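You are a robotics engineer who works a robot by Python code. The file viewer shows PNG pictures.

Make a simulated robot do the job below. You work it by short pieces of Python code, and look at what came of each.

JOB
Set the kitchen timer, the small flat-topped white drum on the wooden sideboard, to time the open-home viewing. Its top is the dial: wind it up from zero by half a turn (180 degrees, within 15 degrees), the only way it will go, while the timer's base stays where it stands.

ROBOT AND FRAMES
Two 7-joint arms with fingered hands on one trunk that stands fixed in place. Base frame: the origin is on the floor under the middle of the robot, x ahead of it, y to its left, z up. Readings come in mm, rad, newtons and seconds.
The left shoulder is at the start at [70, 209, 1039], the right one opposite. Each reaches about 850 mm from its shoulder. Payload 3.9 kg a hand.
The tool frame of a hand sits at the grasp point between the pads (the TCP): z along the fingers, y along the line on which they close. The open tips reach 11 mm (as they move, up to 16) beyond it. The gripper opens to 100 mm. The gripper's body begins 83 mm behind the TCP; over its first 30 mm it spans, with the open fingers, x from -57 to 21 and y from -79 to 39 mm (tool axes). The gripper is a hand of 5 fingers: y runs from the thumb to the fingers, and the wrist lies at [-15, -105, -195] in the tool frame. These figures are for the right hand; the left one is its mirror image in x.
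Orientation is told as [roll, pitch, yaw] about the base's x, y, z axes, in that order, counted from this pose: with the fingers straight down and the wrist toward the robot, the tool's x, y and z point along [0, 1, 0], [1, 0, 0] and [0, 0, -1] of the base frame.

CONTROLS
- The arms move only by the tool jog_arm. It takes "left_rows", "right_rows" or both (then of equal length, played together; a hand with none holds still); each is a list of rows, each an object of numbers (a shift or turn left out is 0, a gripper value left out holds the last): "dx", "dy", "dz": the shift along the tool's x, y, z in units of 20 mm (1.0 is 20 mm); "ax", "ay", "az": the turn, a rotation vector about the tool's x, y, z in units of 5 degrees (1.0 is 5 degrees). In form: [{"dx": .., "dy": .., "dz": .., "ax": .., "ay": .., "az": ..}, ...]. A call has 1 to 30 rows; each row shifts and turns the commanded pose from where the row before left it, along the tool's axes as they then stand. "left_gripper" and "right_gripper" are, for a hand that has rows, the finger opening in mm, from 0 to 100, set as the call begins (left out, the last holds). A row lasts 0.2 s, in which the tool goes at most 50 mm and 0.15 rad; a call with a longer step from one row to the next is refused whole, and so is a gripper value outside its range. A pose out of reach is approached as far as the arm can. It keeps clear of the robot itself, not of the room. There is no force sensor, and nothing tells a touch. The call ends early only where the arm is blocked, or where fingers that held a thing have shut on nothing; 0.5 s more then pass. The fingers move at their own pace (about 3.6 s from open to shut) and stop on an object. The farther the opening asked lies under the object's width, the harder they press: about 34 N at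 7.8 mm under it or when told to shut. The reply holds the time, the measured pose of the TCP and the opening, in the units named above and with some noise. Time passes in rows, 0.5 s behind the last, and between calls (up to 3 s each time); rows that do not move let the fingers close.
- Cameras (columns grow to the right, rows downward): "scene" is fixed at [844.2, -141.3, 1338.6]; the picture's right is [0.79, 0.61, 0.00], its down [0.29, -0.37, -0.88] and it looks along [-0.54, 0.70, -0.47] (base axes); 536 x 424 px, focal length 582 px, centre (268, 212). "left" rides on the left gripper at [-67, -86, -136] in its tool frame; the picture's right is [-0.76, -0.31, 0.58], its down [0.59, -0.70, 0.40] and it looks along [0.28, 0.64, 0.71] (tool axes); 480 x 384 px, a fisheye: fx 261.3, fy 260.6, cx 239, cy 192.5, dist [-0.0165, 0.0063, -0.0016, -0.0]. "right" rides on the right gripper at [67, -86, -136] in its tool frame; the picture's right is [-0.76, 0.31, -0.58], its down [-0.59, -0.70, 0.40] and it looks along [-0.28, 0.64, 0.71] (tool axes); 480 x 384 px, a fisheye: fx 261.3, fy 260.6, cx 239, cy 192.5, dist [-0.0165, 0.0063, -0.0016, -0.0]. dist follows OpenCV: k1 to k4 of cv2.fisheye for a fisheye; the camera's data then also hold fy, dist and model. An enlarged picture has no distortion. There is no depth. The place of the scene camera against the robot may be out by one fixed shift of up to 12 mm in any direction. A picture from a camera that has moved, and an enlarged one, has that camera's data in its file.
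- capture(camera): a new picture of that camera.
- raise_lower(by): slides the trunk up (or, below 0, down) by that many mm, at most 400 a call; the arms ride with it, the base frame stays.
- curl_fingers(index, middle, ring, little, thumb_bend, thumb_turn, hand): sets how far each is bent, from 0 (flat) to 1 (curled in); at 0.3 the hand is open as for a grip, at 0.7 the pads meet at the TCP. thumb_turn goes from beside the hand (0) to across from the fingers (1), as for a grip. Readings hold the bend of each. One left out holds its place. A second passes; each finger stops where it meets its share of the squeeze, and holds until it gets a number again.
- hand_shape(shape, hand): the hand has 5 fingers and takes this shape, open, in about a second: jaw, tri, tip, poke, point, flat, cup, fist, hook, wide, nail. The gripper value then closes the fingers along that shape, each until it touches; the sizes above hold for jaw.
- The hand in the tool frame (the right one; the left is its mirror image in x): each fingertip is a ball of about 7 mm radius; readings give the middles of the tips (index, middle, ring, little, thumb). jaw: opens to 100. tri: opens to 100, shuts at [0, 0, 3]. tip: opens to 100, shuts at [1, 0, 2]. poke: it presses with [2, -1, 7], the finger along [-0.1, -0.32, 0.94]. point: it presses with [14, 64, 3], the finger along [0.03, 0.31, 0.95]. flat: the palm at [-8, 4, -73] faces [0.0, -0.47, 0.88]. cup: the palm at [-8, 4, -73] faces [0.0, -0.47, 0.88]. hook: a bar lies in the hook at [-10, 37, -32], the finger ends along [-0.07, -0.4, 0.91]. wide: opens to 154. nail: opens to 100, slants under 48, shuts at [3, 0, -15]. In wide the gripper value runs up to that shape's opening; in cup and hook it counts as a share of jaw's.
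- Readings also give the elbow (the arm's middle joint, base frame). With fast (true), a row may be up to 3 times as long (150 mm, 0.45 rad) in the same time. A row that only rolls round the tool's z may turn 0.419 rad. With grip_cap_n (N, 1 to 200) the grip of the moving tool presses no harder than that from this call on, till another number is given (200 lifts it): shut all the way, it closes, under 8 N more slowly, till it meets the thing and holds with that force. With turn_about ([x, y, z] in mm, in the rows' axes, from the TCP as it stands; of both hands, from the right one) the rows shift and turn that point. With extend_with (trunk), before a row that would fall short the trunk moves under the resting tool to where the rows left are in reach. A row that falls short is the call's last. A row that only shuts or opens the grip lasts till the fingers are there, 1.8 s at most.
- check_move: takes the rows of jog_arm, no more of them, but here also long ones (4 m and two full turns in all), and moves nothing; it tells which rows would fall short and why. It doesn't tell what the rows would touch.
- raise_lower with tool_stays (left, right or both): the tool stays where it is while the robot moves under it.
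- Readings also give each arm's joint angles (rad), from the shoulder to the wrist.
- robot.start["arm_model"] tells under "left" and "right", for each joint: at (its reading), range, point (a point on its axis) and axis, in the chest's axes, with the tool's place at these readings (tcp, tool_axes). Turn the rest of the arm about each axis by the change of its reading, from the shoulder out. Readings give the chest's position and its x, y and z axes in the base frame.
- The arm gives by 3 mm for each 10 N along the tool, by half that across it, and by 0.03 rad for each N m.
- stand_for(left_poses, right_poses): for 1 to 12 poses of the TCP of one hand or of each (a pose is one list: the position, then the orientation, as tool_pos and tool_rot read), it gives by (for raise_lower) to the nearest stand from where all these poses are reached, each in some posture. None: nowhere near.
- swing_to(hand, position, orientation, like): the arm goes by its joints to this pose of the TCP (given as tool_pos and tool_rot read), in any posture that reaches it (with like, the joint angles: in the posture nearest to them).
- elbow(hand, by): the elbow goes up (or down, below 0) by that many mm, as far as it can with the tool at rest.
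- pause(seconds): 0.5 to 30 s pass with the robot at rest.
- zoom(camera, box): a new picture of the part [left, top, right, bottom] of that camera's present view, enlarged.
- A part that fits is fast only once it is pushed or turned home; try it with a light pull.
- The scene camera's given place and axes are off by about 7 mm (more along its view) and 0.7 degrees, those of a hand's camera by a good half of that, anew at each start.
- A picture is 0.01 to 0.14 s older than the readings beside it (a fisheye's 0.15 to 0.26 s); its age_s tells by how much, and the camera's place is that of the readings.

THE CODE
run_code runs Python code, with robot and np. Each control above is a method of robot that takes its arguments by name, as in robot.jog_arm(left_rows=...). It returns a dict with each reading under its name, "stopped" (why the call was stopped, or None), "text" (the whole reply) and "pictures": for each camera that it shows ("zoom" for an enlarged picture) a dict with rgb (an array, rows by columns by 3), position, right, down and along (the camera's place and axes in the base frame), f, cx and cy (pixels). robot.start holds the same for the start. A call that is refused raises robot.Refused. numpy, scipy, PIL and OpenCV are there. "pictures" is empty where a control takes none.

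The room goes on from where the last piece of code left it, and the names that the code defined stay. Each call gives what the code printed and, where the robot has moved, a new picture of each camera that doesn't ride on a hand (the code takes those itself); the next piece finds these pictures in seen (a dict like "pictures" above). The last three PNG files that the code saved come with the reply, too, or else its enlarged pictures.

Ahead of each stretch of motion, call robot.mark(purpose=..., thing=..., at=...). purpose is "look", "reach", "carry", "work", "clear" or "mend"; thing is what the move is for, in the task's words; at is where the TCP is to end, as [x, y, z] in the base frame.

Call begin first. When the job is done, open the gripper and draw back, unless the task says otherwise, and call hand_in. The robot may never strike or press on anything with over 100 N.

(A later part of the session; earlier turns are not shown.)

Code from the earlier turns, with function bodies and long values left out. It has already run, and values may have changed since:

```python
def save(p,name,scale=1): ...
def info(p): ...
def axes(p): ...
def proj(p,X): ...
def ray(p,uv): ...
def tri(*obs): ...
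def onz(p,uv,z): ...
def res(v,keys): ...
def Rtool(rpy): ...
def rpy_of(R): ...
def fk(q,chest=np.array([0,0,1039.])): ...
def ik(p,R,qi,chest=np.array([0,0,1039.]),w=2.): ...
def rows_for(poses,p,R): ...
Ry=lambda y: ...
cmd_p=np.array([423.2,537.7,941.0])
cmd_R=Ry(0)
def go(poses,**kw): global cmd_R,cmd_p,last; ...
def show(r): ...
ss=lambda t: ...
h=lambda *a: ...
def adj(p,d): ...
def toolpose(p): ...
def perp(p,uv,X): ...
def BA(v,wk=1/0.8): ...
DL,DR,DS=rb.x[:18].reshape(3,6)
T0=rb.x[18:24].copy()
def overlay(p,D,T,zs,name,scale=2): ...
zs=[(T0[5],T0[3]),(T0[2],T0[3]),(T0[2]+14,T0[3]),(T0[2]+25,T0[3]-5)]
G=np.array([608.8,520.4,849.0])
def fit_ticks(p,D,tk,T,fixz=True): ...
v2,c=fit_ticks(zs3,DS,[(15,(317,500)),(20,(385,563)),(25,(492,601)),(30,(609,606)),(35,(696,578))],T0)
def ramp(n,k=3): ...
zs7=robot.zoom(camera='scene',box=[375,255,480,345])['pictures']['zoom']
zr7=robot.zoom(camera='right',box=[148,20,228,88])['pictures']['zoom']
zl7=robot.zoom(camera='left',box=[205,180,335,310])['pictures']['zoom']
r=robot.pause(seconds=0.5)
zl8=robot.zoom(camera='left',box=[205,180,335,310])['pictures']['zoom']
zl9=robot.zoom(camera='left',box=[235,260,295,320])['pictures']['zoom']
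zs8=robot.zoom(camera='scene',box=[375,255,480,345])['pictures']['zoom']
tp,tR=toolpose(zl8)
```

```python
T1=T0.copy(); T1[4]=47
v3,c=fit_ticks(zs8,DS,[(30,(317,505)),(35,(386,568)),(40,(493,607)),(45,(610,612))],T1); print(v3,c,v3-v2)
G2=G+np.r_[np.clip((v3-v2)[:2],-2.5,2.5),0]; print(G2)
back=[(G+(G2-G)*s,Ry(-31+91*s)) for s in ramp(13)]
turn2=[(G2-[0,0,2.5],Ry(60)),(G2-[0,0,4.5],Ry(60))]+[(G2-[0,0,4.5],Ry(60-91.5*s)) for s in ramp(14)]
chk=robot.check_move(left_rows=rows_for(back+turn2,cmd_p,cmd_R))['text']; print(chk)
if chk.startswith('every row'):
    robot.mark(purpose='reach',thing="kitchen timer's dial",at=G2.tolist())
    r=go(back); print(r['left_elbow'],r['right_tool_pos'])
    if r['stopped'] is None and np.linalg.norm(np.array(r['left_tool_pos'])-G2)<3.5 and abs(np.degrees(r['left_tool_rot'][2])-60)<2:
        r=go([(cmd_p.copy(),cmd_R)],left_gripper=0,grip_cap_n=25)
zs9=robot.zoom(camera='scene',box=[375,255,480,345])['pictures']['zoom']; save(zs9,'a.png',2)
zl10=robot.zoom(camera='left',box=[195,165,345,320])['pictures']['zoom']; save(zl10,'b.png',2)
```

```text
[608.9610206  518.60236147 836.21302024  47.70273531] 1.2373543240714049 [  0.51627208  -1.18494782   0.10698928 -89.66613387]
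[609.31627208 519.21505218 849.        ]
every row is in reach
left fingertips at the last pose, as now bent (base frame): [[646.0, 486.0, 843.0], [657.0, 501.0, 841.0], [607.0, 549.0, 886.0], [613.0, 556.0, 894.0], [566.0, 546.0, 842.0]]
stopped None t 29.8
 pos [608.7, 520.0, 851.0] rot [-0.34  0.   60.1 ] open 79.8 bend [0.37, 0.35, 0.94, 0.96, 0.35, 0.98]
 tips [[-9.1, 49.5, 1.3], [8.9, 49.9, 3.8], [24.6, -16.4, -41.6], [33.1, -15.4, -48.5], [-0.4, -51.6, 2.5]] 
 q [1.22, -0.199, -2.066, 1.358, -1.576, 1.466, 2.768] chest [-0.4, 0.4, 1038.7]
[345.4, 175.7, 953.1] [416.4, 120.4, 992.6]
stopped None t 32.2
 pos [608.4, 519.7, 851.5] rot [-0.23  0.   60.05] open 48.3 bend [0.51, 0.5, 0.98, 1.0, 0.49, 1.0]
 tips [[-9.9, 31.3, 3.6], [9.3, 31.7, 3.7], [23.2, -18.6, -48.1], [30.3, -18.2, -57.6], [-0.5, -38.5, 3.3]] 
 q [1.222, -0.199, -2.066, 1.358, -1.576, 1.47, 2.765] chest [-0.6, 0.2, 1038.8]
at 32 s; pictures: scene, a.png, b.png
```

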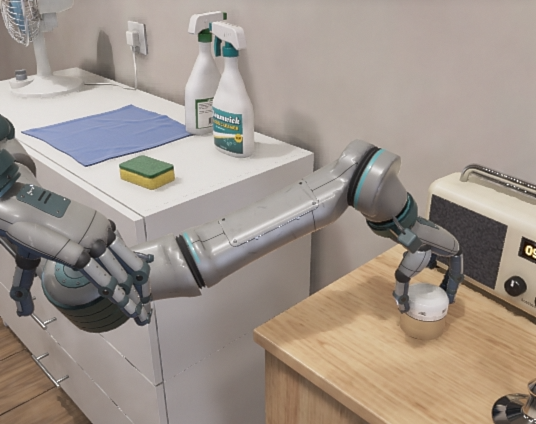

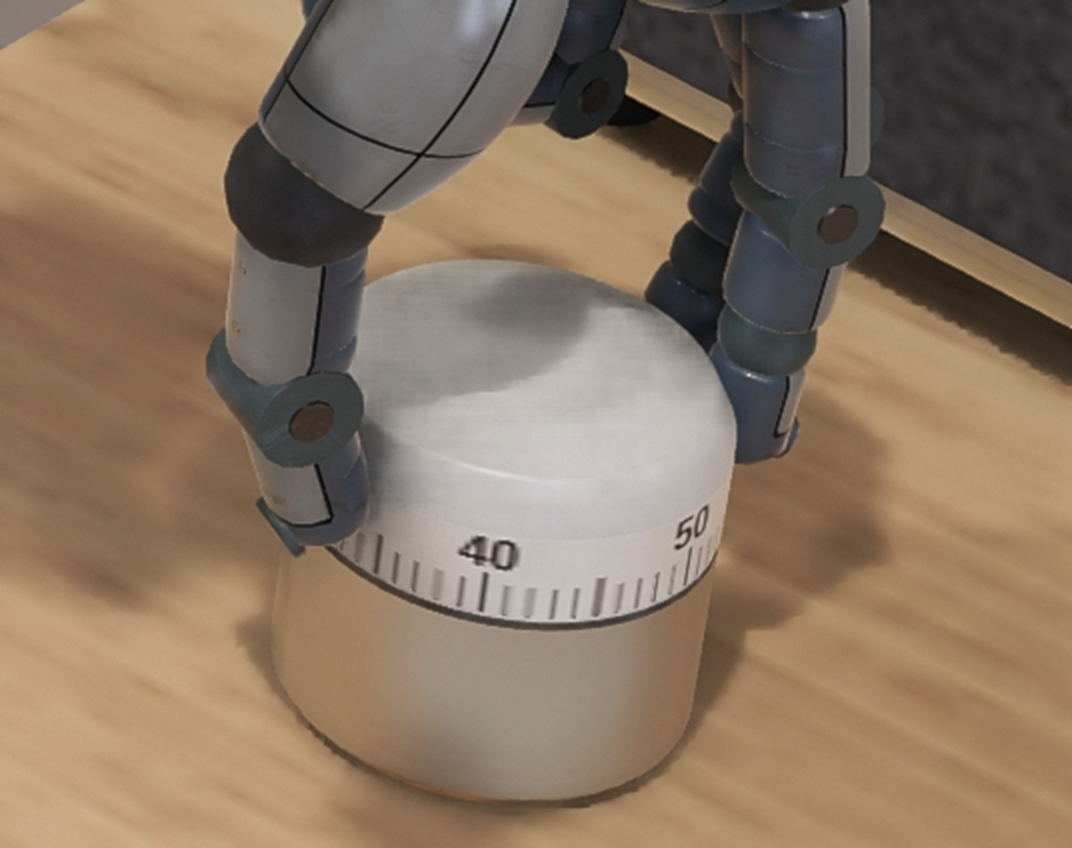

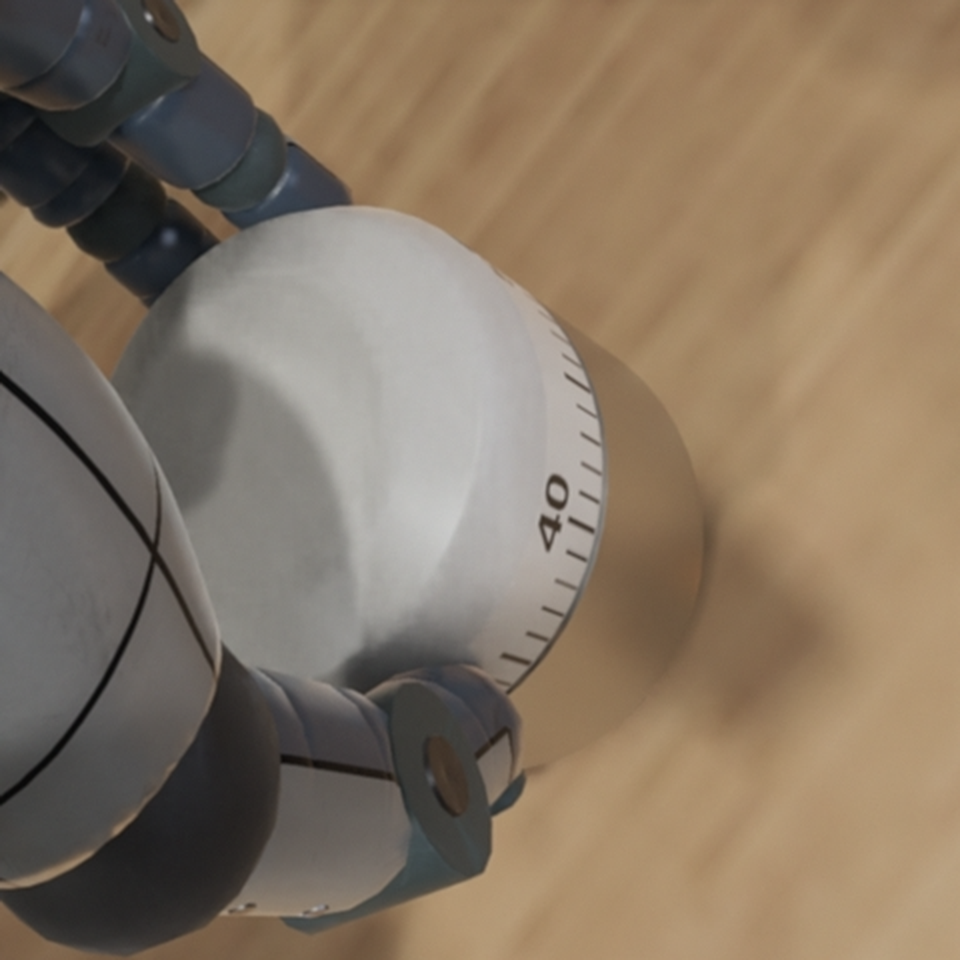

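```python
tp,tR=toolpose(zl10)
v4,c=fit_ticks(zl10,DL,[(35,(529,663)),(40,(593,530)),(45,(589,392))],T1); off=tR.T@(v4[:3]-tp); print(v4,c,off)
off=np.r_[np.clip(off[:2],-3,3),0]
A=G2-[0,0,4.5]+Ry(60)@off
turn2=[(G2-[0,0,2.5],Ry(60)),(G2-[0,0,4.5],Ry(60))]+[(A-Ry(60-91.5*s)@off,Ry(60-91.5*s)) for s in ramp(14)]
chk=robot.check_move(left_rows=rows_for(turn2,cmd_p,cmd_R))['text']; print(chk)
if chk.startswith('every row'):
    robot.mark(purpose='work',thing="kitchen timer's dial",at=turn2[-1][0].tolist())
    r=go(turn2)
zs11=robot.zoom(camera='scene',box=[375,255,480,345])['pictures']['zoom']; overlay(zs11,DS,T0,zs[:1],'a.png')
zl11=robot.zoom(camera='left',box=[195,165,345,320])['pictures']['zoom']; save(zl11,'b.png',2)
```

```text
[608.06146403 517.50906775 835.78073081  48.05806561] 0.36302756560274096 [ 0.37093804 -1.43723558 14.80716443]
every row is in reach
left fingertips at the last pose, as now bent (base frame): [[630.0, 492.0, 841.0], [641.0, 508.0, 841.0], [605.0, 547.0, 892.0], [610.0, 553.0, 902.0], [576.0, 536.0, 841.0]]
stopped None t 35.9
 pos [609.0, 517.1, 850.5] rot [  0.17   0.17 -31.46] open 48.5 bend [0.51, 0.5, 1.0, 1.0, 0.49, 1.0]
 tips [[-8.3, 30.8, 4.5], [9.3, 31.7, 3.7], [22.8, -20.2, -54.6], [32.5, -17.1, -64.0], [0.4, -37.2, 3.2]] 
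 q [1.396, 0.25, -1.89, 0.864, -1.285, 2.128, 0.904] chest [-0.8, -2.0, 1040.0]
at 36 s; pictures: scene, a.png, b.png
```

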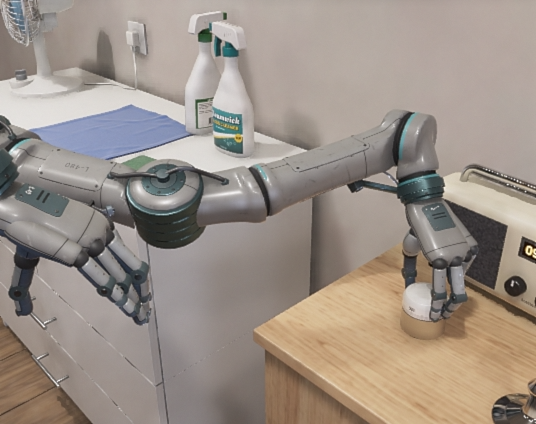

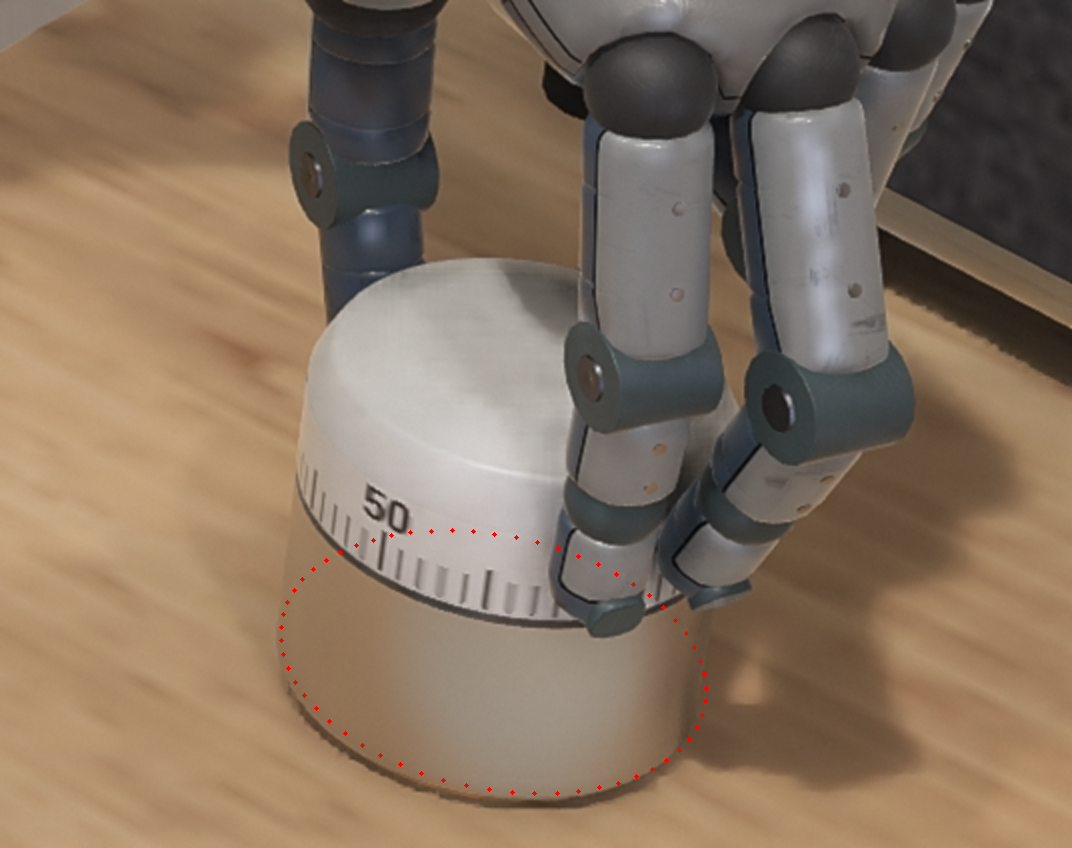

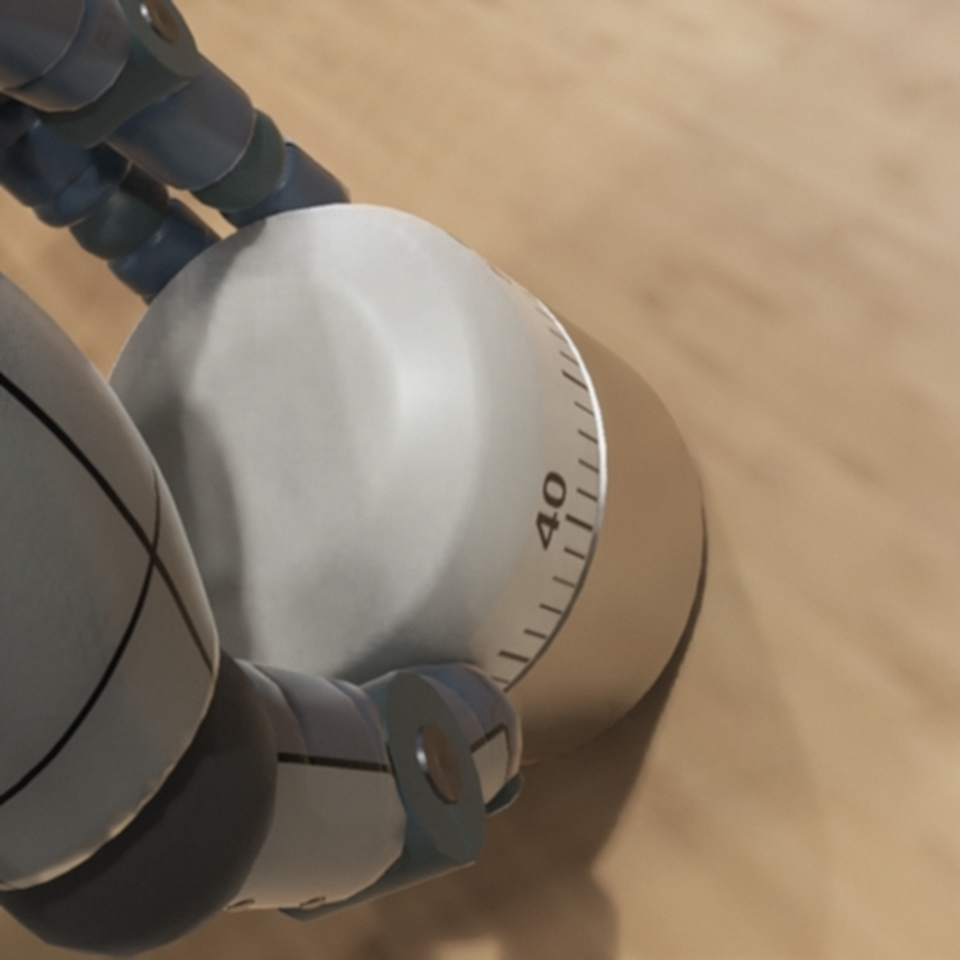

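```python
p0=cmd_p.copy(); y0=-31.5; E=np.array([480,542,945.])
poses=[(p0+[0,0,d],Ry(y0)) for d in (3.5,4.5,5.0)]
b0=p0+[0,0,5]; b1=b0+[0,0,65]; b2=np.array([b0[0]-15,b0[1]+3,945.])
for s in ramp(11):
    p=(1-s)**3*b0+3*(1-s)**2*s*b1+3*(1-s)*s*s*b2+s**3*E
    poses.append((p,Ry(y0+(0-y0)*ss(np.clip((s-.2)/.8,0,1)))))
print(np.array([p for p,_ in poses]).round())
chk=robot.check_move(left_rows=rows_for(poses,cmd_p,cmd_R))['text']; print(chk)
if chk.startswith('every row'):
    robot.mark(purpose='clear',thing="kitchen timer",at=E.tolist())
    r=go(poses,left_gripper=100)
zs12=robot.zoom(camera='scene',box=[380,265,470,350])['pictures']['zoom']; overlay(zs12,DS,T0,zs[:1],'a.png')
l12=robot.capture(camera='left')['pictures']['left']; u=proj(adj(l12,DL),[608,519,832])[0]
zl12=robot.zoom(camera='left',box=[int(u[0]-45),int(u[1]-45),int(u[0]+45),int(u[1]+45)])['pictures']['zoom']; save(zl12,'b.png',2)
zr12=robot.zoom(camera='right',box=[130,0,330,140])['pictures']['zoom']; save(zr12,'c.png',2)
```

```text
[[609. 517. 848.]
 [609. 517. 849.]
 [609. 517. 850.]
 [609. 517. 857.]
 [609. 517. 870.]
 [606. 518. 888.]
 [601. 519. 903.]
 [593. 520. 916.]
 [581. 523. 927.]
 [564. 526. 935.]
 [542. 530. 940.]
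 [515. 535. 944.]
 [492. 540. 945.]
 [480. 542. 945.]]
every row is in reach
left fingertips at the last pose, as now bent (base frame): [[511.0, 533.0, 942.0], [512.0, 551.0, 942.0], [460.0, 565.0, 1001.0], [463.0, 574.0, 1009.0], [443.0, 542.0, 942.0]]
stopped None t 39.2
 pos [479.8, 540.5, 948.8] rot [0.06 0.   0.23] open 99.7 bend [0.3, 0.3, 0.94, 0.96, 0.28, 0.98]
 tips [[-8.9, 56.2, 0.3], [8.7, 56.5, 4.0], [22.8, -16.9, -40.9], [33.2, -15.6, -48.9], [-0.2, -58.4, 3.1]] 
 q [1.445, 0.023, -1.963, 1.634, -1.721, 2.456, 0.841] chest [-0.9, -0.7, 1039.0]
at 39 s; pictures: scene, a.png, b.png, c.png
```

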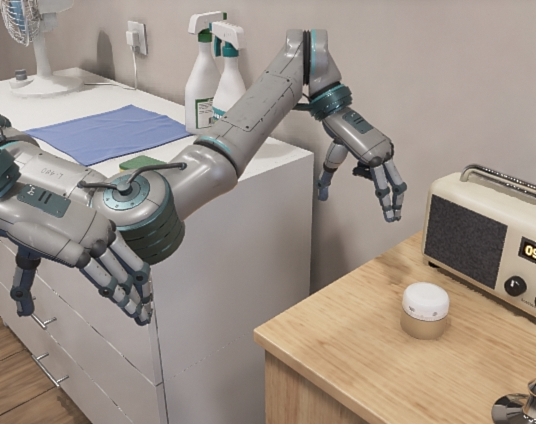

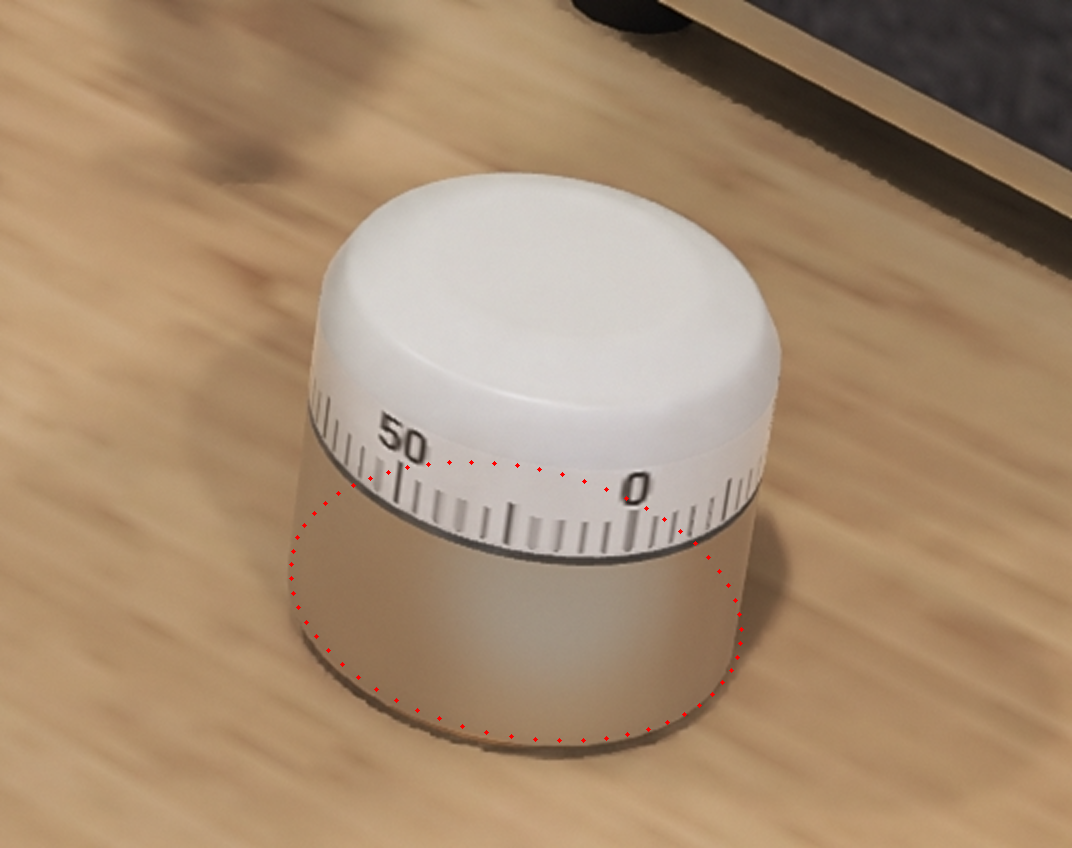

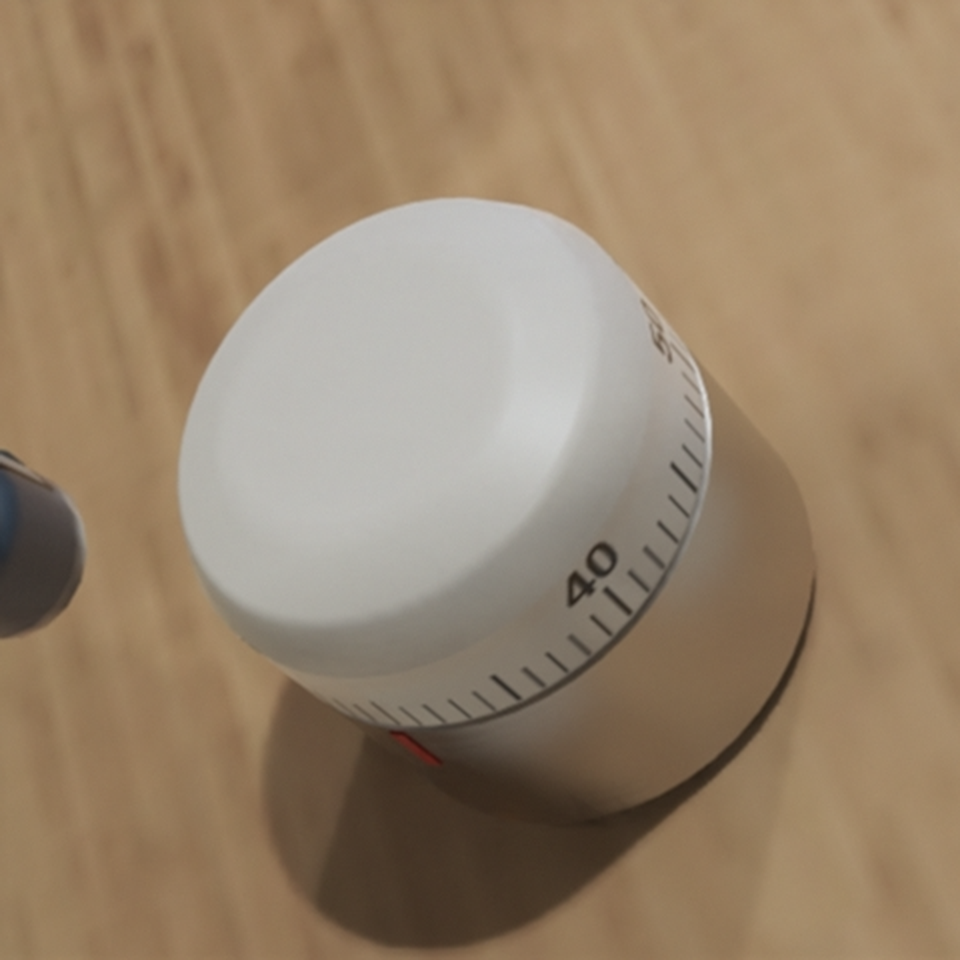

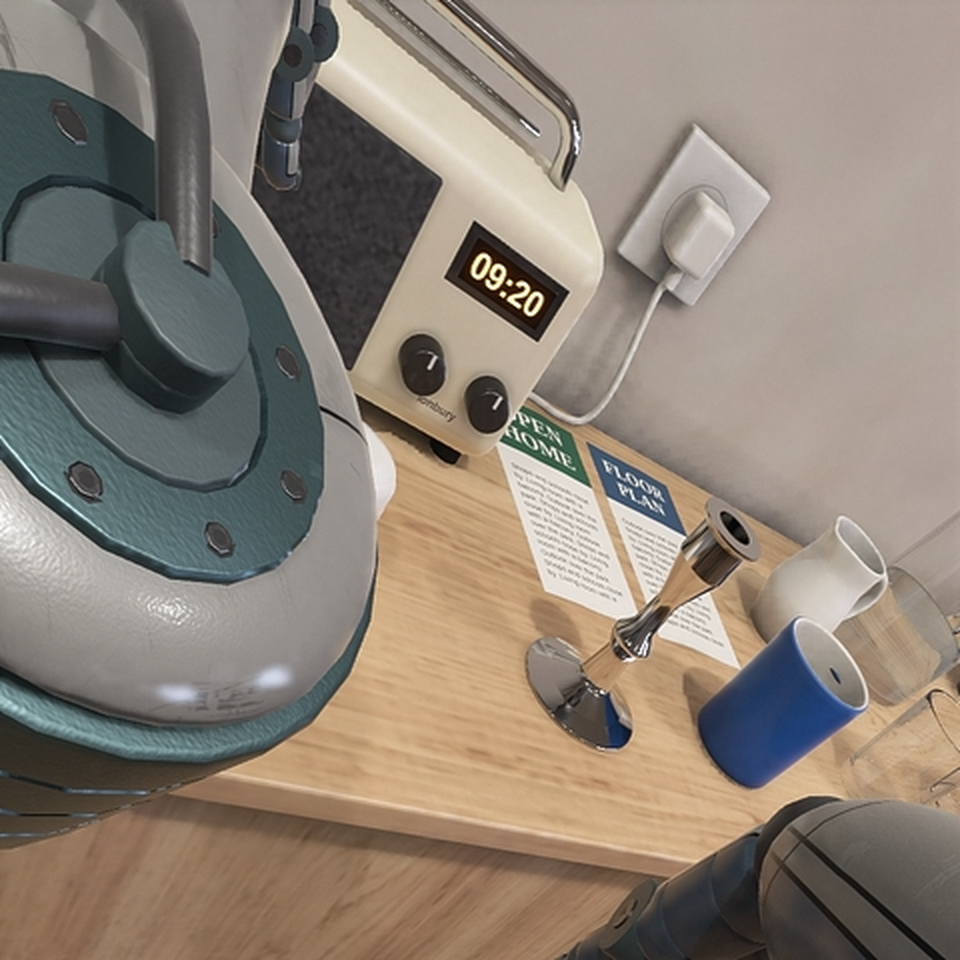

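Request:
hand_in()

```text
Handed in.
```

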